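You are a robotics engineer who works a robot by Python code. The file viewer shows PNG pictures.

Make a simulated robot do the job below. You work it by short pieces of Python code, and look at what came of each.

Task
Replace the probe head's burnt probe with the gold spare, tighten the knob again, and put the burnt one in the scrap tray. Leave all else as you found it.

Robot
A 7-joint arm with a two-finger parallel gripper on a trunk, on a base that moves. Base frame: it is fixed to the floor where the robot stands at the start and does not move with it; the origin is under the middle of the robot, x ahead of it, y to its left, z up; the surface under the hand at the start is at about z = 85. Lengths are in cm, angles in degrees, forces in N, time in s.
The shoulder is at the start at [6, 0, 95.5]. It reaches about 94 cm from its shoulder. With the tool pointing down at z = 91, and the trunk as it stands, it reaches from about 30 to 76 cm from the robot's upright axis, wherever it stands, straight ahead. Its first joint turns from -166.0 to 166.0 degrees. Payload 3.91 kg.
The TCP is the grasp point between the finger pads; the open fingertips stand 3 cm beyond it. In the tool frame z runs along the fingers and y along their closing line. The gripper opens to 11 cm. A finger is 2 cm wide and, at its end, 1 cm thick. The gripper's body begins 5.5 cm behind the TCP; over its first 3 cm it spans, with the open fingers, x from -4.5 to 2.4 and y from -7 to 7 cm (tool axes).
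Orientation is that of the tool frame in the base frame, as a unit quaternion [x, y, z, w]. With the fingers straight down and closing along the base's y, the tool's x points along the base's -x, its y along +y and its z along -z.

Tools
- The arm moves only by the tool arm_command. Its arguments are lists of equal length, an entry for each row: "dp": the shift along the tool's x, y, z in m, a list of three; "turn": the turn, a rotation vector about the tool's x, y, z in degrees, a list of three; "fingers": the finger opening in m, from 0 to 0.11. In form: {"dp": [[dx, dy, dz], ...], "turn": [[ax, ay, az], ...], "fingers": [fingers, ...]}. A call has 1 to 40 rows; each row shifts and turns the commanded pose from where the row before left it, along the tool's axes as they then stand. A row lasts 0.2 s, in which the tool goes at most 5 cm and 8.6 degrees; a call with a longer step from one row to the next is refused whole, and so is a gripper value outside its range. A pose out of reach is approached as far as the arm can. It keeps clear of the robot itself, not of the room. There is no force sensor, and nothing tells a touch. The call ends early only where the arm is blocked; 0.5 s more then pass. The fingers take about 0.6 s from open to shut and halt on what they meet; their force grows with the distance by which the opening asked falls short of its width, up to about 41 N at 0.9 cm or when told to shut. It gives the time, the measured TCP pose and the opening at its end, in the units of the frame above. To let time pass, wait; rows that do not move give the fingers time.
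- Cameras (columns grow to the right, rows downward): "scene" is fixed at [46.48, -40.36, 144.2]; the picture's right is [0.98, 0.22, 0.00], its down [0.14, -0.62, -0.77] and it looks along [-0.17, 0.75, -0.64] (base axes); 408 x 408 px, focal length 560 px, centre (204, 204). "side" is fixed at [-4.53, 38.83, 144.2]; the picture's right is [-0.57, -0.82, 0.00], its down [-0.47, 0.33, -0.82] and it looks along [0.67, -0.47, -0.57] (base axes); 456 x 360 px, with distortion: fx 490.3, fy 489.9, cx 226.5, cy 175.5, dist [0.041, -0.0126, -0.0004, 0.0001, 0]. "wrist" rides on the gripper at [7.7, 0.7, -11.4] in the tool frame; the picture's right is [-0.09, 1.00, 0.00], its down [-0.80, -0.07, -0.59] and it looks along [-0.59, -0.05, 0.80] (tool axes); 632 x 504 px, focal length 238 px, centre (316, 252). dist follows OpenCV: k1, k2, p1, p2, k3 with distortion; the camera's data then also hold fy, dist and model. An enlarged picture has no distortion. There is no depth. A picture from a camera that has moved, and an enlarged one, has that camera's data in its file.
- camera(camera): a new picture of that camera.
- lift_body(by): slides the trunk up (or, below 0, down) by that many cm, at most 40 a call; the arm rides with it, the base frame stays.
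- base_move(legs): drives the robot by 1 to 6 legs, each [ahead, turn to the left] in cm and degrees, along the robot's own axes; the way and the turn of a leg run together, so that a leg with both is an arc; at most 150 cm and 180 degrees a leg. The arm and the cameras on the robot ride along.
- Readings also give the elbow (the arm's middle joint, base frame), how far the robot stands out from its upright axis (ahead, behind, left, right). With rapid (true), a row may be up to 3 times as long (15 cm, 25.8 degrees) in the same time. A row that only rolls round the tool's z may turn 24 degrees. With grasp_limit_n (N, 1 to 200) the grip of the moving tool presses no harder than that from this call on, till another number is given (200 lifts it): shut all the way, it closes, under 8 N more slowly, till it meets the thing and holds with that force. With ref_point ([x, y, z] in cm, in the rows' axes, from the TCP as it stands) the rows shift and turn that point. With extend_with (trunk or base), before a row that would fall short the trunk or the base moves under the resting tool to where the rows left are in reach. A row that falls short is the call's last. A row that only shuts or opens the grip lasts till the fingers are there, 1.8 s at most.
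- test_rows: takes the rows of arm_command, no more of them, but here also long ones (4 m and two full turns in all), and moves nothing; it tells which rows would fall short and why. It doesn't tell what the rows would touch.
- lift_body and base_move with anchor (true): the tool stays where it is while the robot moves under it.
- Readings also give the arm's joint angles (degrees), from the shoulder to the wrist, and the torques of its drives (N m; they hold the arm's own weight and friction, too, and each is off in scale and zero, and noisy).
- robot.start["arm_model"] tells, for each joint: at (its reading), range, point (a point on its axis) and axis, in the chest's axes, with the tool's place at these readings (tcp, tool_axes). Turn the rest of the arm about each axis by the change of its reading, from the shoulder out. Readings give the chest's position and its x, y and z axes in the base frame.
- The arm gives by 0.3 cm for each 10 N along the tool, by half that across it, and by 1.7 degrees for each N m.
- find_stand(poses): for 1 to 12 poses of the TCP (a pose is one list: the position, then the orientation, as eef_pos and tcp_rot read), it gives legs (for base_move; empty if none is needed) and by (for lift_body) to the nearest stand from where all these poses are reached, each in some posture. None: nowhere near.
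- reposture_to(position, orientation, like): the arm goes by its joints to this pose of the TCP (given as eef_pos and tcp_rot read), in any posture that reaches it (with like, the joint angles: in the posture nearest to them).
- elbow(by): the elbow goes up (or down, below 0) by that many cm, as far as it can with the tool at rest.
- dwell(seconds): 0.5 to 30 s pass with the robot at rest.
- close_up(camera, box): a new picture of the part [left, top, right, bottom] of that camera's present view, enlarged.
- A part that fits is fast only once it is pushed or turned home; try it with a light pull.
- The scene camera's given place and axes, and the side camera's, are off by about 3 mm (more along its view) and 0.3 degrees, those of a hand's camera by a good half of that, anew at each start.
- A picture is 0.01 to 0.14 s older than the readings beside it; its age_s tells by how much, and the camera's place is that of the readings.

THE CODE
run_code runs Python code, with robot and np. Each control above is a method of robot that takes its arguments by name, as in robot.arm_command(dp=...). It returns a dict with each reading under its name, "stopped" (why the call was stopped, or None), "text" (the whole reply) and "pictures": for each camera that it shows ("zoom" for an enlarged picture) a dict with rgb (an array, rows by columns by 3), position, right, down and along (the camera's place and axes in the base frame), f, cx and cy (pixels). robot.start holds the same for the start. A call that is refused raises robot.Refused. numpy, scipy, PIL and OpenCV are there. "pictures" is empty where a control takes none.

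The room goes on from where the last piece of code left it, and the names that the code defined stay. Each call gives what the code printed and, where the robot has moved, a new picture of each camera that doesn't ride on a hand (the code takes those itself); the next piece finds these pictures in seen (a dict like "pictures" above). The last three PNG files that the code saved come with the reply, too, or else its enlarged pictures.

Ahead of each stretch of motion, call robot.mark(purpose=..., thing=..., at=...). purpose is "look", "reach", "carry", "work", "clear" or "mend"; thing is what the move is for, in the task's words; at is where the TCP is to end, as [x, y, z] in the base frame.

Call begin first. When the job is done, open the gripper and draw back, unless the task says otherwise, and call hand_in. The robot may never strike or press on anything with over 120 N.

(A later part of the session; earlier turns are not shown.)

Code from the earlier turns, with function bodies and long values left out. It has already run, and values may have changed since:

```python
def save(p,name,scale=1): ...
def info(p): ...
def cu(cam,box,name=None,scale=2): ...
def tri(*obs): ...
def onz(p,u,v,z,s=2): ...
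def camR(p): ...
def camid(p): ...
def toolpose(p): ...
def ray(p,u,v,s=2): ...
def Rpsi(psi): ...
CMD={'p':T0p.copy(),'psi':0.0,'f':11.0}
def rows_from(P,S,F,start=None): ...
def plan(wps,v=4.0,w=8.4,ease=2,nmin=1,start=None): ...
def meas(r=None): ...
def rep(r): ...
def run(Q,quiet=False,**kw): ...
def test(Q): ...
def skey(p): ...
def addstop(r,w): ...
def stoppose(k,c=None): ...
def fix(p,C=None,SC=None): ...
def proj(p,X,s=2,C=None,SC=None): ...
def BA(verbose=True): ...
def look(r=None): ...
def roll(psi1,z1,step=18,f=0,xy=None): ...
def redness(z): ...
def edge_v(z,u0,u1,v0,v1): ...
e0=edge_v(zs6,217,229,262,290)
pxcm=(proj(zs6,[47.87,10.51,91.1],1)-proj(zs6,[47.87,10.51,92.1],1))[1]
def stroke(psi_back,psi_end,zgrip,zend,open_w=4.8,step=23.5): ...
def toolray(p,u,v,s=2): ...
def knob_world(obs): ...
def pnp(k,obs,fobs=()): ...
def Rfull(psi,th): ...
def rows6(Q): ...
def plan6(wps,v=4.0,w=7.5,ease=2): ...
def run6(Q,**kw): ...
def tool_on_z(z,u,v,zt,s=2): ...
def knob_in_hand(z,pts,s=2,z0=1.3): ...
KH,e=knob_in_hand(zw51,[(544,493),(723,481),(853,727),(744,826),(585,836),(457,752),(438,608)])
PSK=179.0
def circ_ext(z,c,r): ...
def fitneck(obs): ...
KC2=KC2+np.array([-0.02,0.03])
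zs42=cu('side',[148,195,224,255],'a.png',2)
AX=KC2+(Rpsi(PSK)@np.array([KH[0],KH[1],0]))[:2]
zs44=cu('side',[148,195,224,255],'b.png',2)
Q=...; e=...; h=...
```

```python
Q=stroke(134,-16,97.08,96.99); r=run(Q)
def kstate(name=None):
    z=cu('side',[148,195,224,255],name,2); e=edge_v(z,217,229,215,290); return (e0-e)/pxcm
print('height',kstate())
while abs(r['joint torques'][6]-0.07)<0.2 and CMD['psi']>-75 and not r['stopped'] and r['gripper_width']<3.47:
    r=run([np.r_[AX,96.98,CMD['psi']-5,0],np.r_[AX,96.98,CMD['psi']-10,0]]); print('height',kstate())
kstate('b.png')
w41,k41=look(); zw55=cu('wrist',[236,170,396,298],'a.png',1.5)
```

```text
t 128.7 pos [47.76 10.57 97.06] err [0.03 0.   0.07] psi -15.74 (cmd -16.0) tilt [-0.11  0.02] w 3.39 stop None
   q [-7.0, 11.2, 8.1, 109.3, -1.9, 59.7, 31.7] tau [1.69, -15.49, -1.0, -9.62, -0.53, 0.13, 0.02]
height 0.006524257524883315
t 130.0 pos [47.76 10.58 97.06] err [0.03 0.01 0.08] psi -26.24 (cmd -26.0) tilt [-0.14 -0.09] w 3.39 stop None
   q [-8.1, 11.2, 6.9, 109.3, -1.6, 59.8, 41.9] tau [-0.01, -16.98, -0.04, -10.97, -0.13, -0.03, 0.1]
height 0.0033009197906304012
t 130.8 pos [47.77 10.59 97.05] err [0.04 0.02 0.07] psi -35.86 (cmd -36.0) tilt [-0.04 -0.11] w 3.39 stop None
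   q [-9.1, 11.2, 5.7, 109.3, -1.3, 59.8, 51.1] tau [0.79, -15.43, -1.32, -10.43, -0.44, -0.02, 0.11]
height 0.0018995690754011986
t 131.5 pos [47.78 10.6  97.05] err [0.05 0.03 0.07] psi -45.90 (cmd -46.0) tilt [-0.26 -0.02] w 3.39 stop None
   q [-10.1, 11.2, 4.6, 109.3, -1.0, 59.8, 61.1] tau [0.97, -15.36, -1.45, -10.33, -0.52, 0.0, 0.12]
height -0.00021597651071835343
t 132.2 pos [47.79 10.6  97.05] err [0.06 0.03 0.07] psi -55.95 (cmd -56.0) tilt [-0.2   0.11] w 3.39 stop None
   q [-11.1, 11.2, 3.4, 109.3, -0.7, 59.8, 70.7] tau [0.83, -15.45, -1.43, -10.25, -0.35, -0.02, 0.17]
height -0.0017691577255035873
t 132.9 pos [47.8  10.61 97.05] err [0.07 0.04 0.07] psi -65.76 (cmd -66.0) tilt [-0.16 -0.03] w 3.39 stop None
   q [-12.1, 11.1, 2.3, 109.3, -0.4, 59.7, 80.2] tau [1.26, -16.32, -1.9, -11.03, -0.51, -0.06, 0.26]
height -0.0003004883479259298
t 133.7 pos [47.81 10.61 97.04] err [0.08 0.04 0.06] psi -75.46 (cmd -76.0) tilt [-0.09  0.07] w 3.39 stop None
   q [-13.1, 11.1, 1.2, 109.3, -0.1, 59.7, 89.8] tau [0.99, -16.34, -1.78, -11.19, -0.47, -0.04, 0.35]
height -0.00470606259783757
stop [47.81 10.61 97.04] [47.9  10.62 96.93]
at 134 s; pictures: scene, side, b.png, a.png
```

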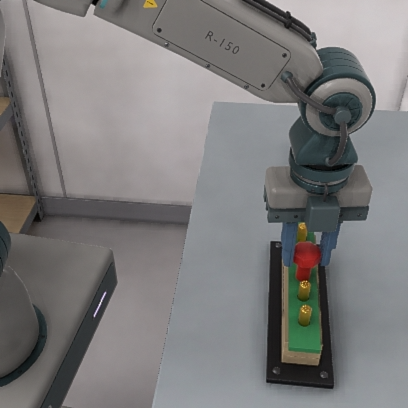

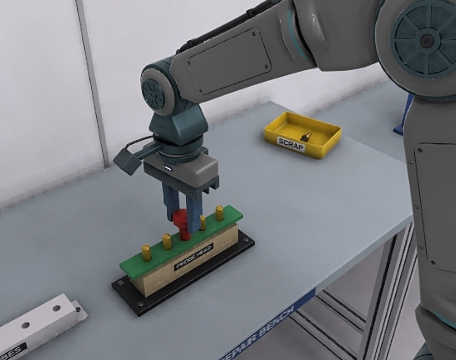

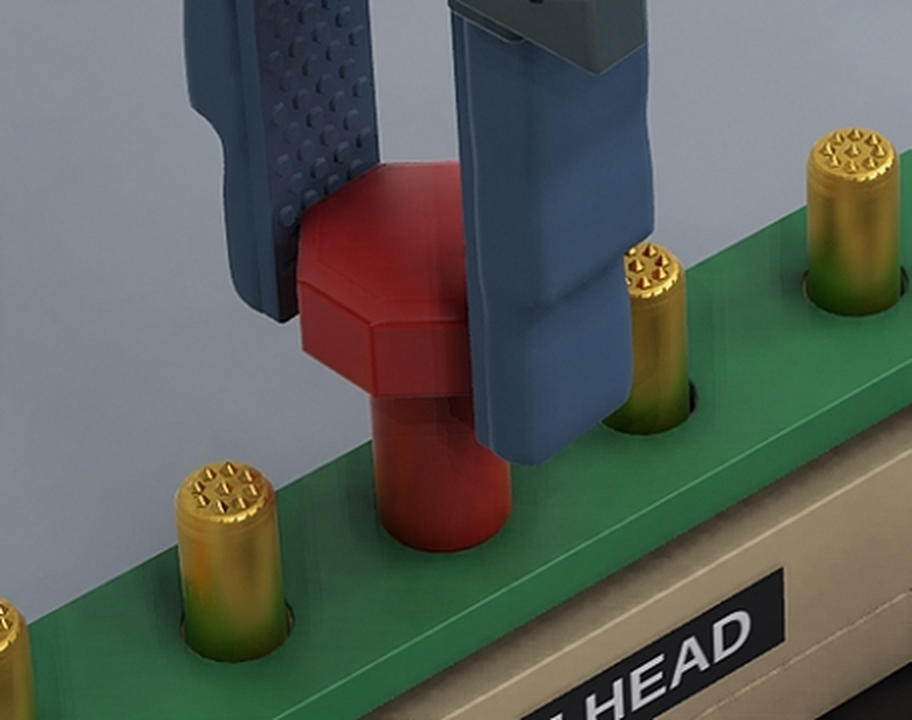

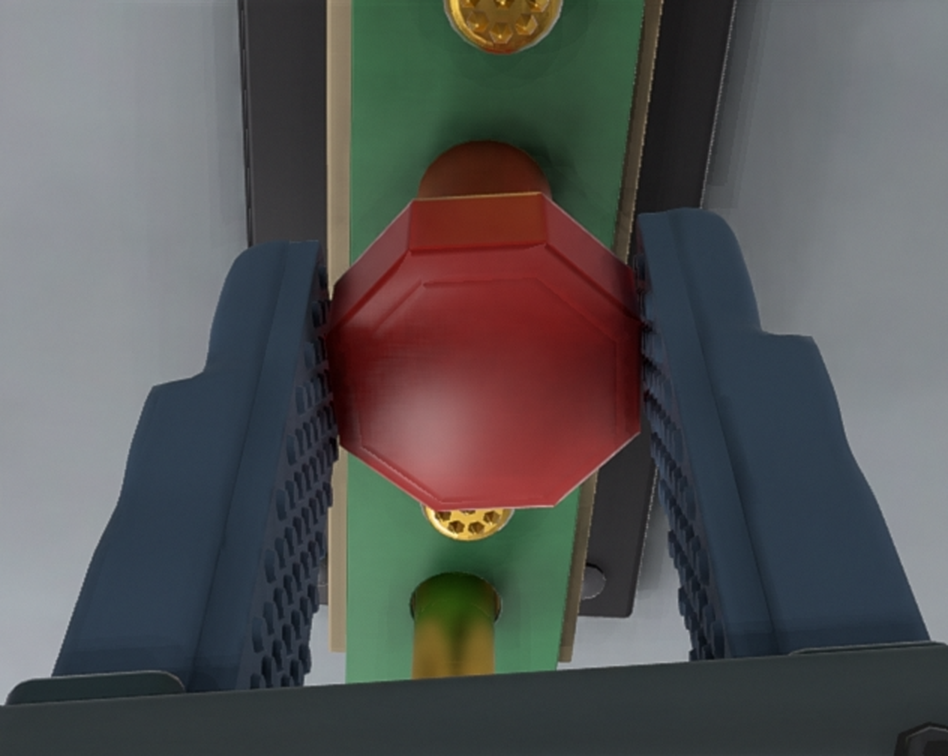

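```python
while r['joint torques'][6]<0.68 and CMD['psi']>-125 and not r['stopped'] and r['gripper_width']<3.46 and meas(r)[1]-CMD['psi']<2.5:
    r=run([np.r_[AX,96.98,CMD['psi']-4.5,0],np.r_[AX,96.98,CMD['psi']-9,0]]); print('height',kstate())
kstate('b.png')
w42,k42=look(); zw56=cu('wrist',[236,170,396,298],'a.png',1.5)
```

```text
t 134.4 pos [47.8  10.61 97.04] err [0.07 0.04 0.06] psi -84.25 (cmd -85.0) tilt [-0.17  0.15] w 3.39 stop None
   q [-13.9, 11.2, 0.1, 109.2, 0.2, 59.7, 98.3] tau [1.46, -16.41, -2.03, -11.06, -0.44, -0.1, 0.44]
height -0.004061785515494204
t 135.1 pos [47.81 10.61 97.04] err [0.08 0.04 0.06] psi -92.92 (cmd -94.0) tilt [-0.16  0.  ] w 3.39 stop None
   q [-14.9, 11.1, -0.9, 109.2, 0.3, 59.7, 106.9] tau [1.17, -17.11, -1.96, -12.25, -0.35, 0.11, 0.53]
height -0.005129274809497767
t 135.9 pos [47.82 10.61 97.04] err [0.09 0.04 0.06] psi -102.02 (cmd -103.0) tilt [-0.16  0.02] w 3.39 stop None
   q [-15.8, 11.2, -1.9, 109.2, 0.5, 59.7, 115.8] tau [0.48, -16.01, -1.36, -10.23, 0.04, -0.26, 0.59]
height -0.007970655994051801
t 136.8 pos [47.81 10.56 97.04] err [ 0.08 -0.01  0.06] psi -111.03 (cmd -112.0) tilt [-0.16  0.03] w 3.41 stop None
   q [-16.7, 11.2, -3.0, 109.3, 0.8, 59.7, 124.4] tau [0.53, -15.27, -1.26, -10.52, 0.17, 0.0, 0.66]
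height -0.009937357768487549
t 137.5 pos [47.83 10.6  97.05] err [0.1  0.03 0.07] psi -119.33 (cmd -121.0) tilt [-0.21  0.14] w 3.44 stop None
   q [-17.5, 11.2, -3.9, 109.2, 1.1, 59.8, 132.5] tau [0.53, -15.01, -1.34, -10.1, 0.35, 0.04, 0.84]
height -0.008849879584546931
stop [47.83 10.6  97.05] [47.96 10.46 97.06]
at 137 s; pictures: scene, side, b.png, a.png
```

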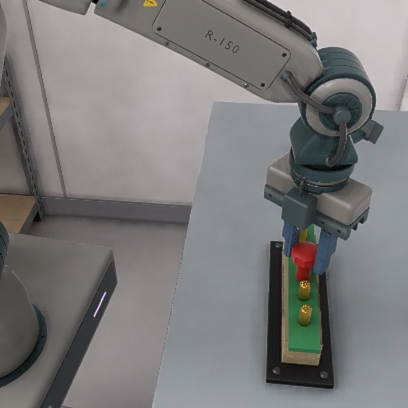

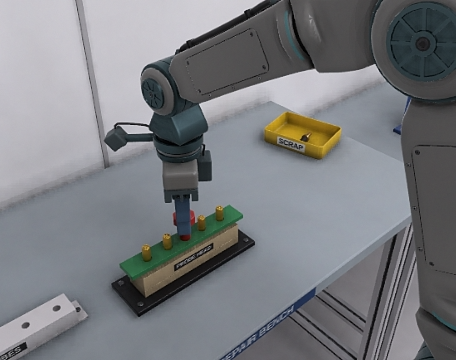

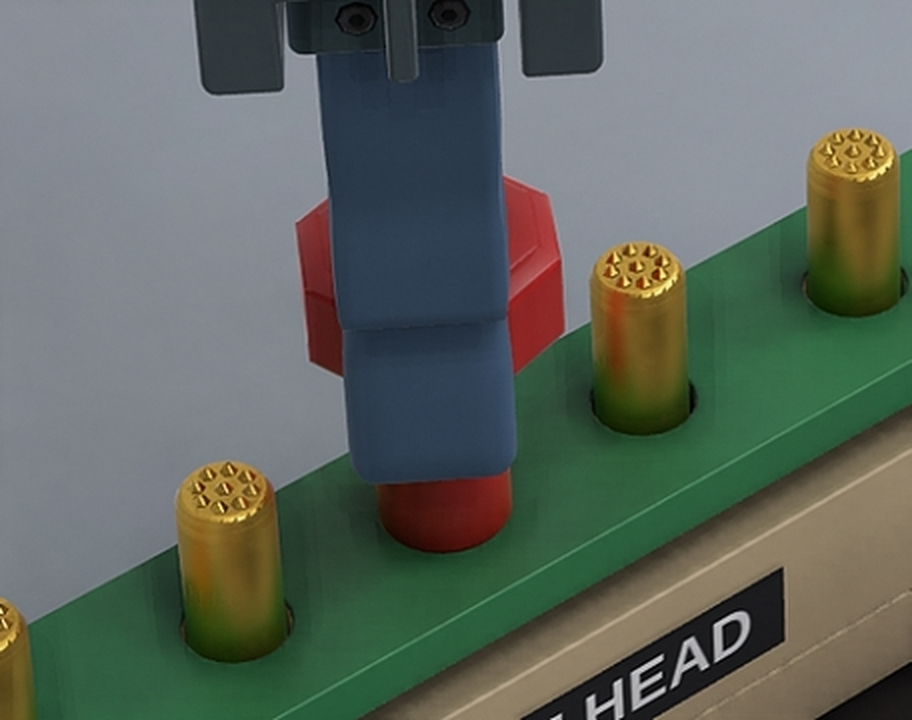

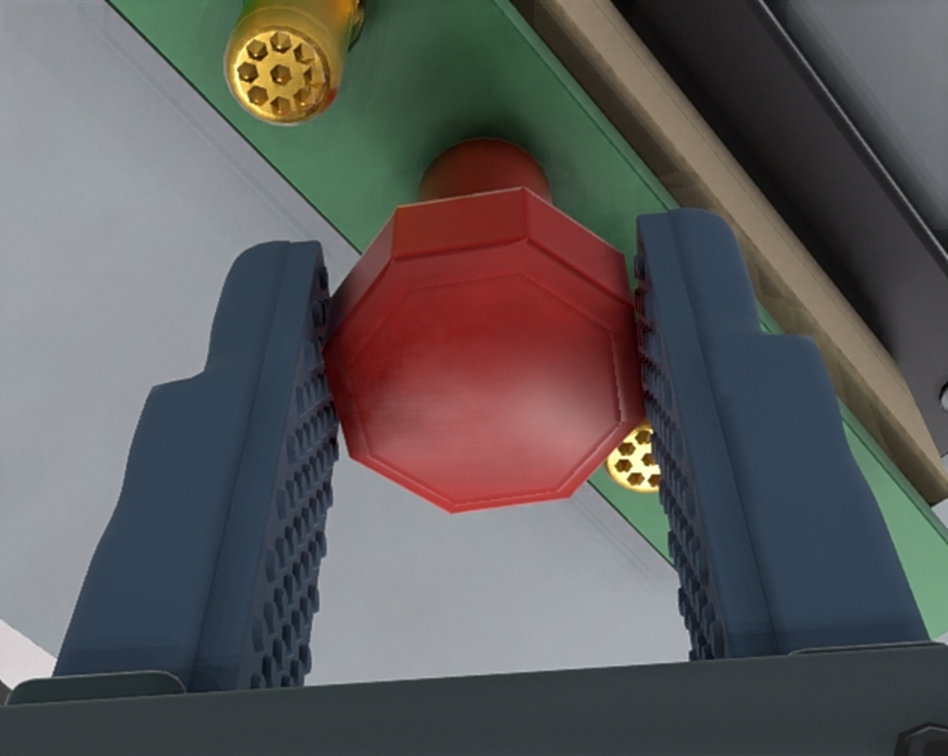

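```python
robot.mark(purpose='clear',thing='knob',at=[46.5,10.5,110])
r=run6([np.r_[AX,96.98,CMD['psi'],5.4,0]])
r=run6(plan6([(np.r_[AX,101.0],CMD['psi'],6.0,0),(np.r_[AX+[-1.3,0],110.0],CMD['psi'],8.0,0)],v=3.5,ease=1))
zs45=cu('side',[100,170,270,320],'a.png',2)
zs46=cu('side',[255,95,355,170],'b.png',2)
zc28=cu('scene',[215,210,385,400],'c.png',2)
print('knob height',kstate())
```

```text
t 138.7 pos [47.96 10.51 97.05] err [ 0.23 -0.06  0.07] psi -120.82 (cmd -121.0) tilt [-0.16  0.04] w 5.42 stop None
   q [-17.7, 11.3, -4.1, 109.3, 1.1, 59.6, 134.0] tau [0.22, -12.71, -0.37, -7.65, -0.12, 0.13, 0.06]
t 140.3 pos [ 46.52  10.46 110.08] err [ 0.09 -0.11  0.08] psi -120.77 (cmd -121.0) tilt [0.1  0.06] w 8.04 stop None
   q [-18.1, 4.3, -4.0, 95.9, 0.5, 79.7, 134.9] tau [0.31, -10.65, -0.45, -8.3, -0.08, 0.13, 0.03]
knob height -0.009475812427043024
at 140 s; pictures: scene, side, a.png, b.png, c.png
```

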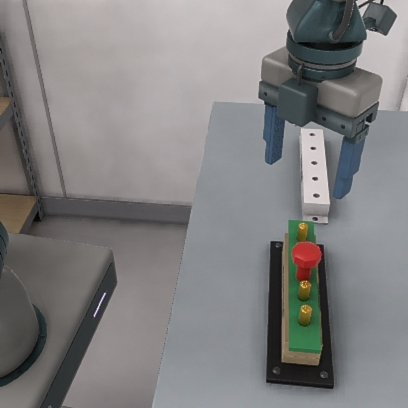

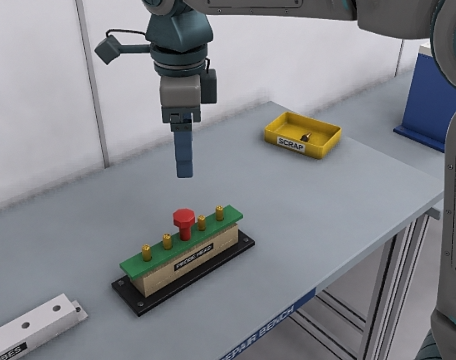

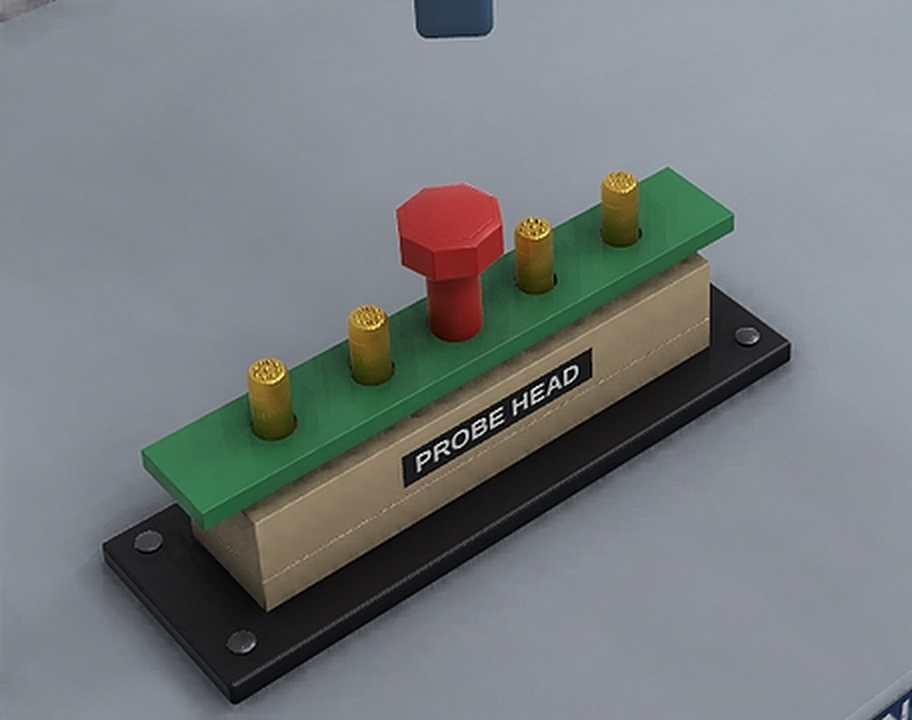

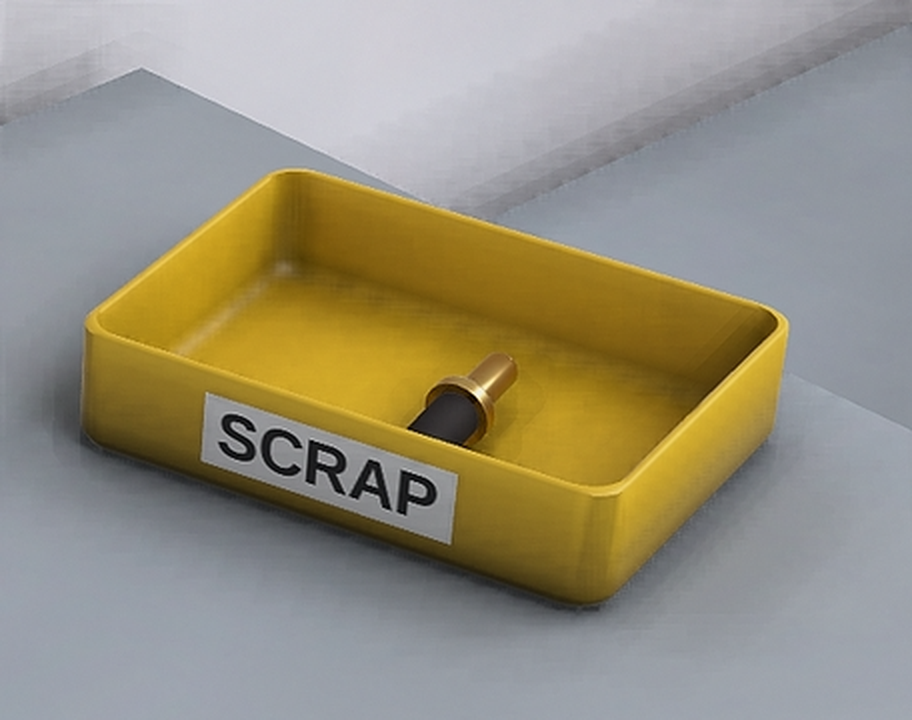

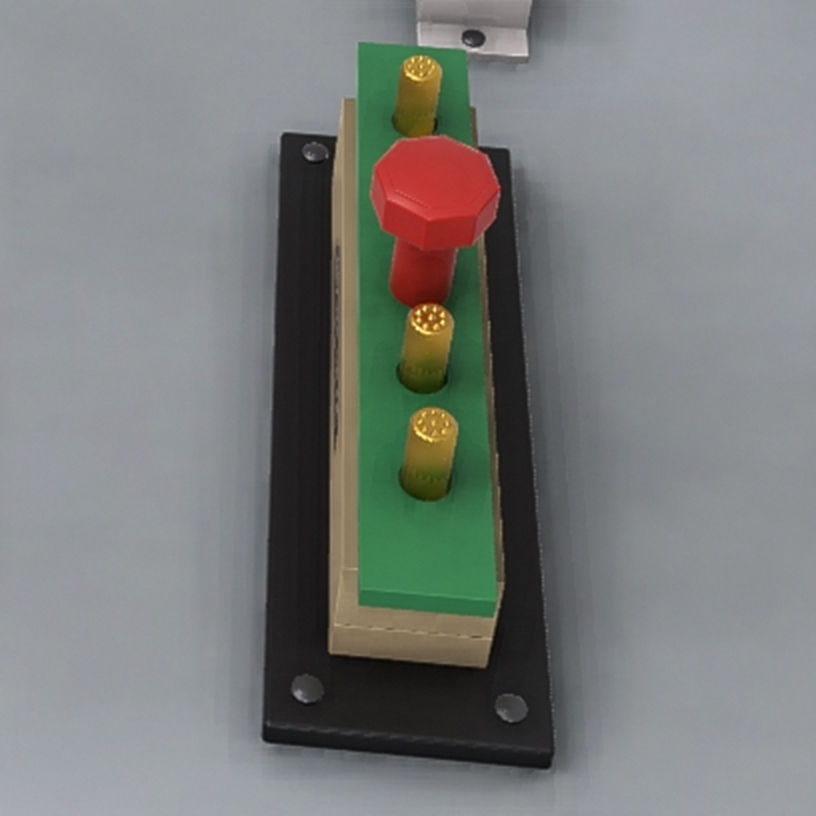

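Request:
hand_in()

```text
Handed in.
```

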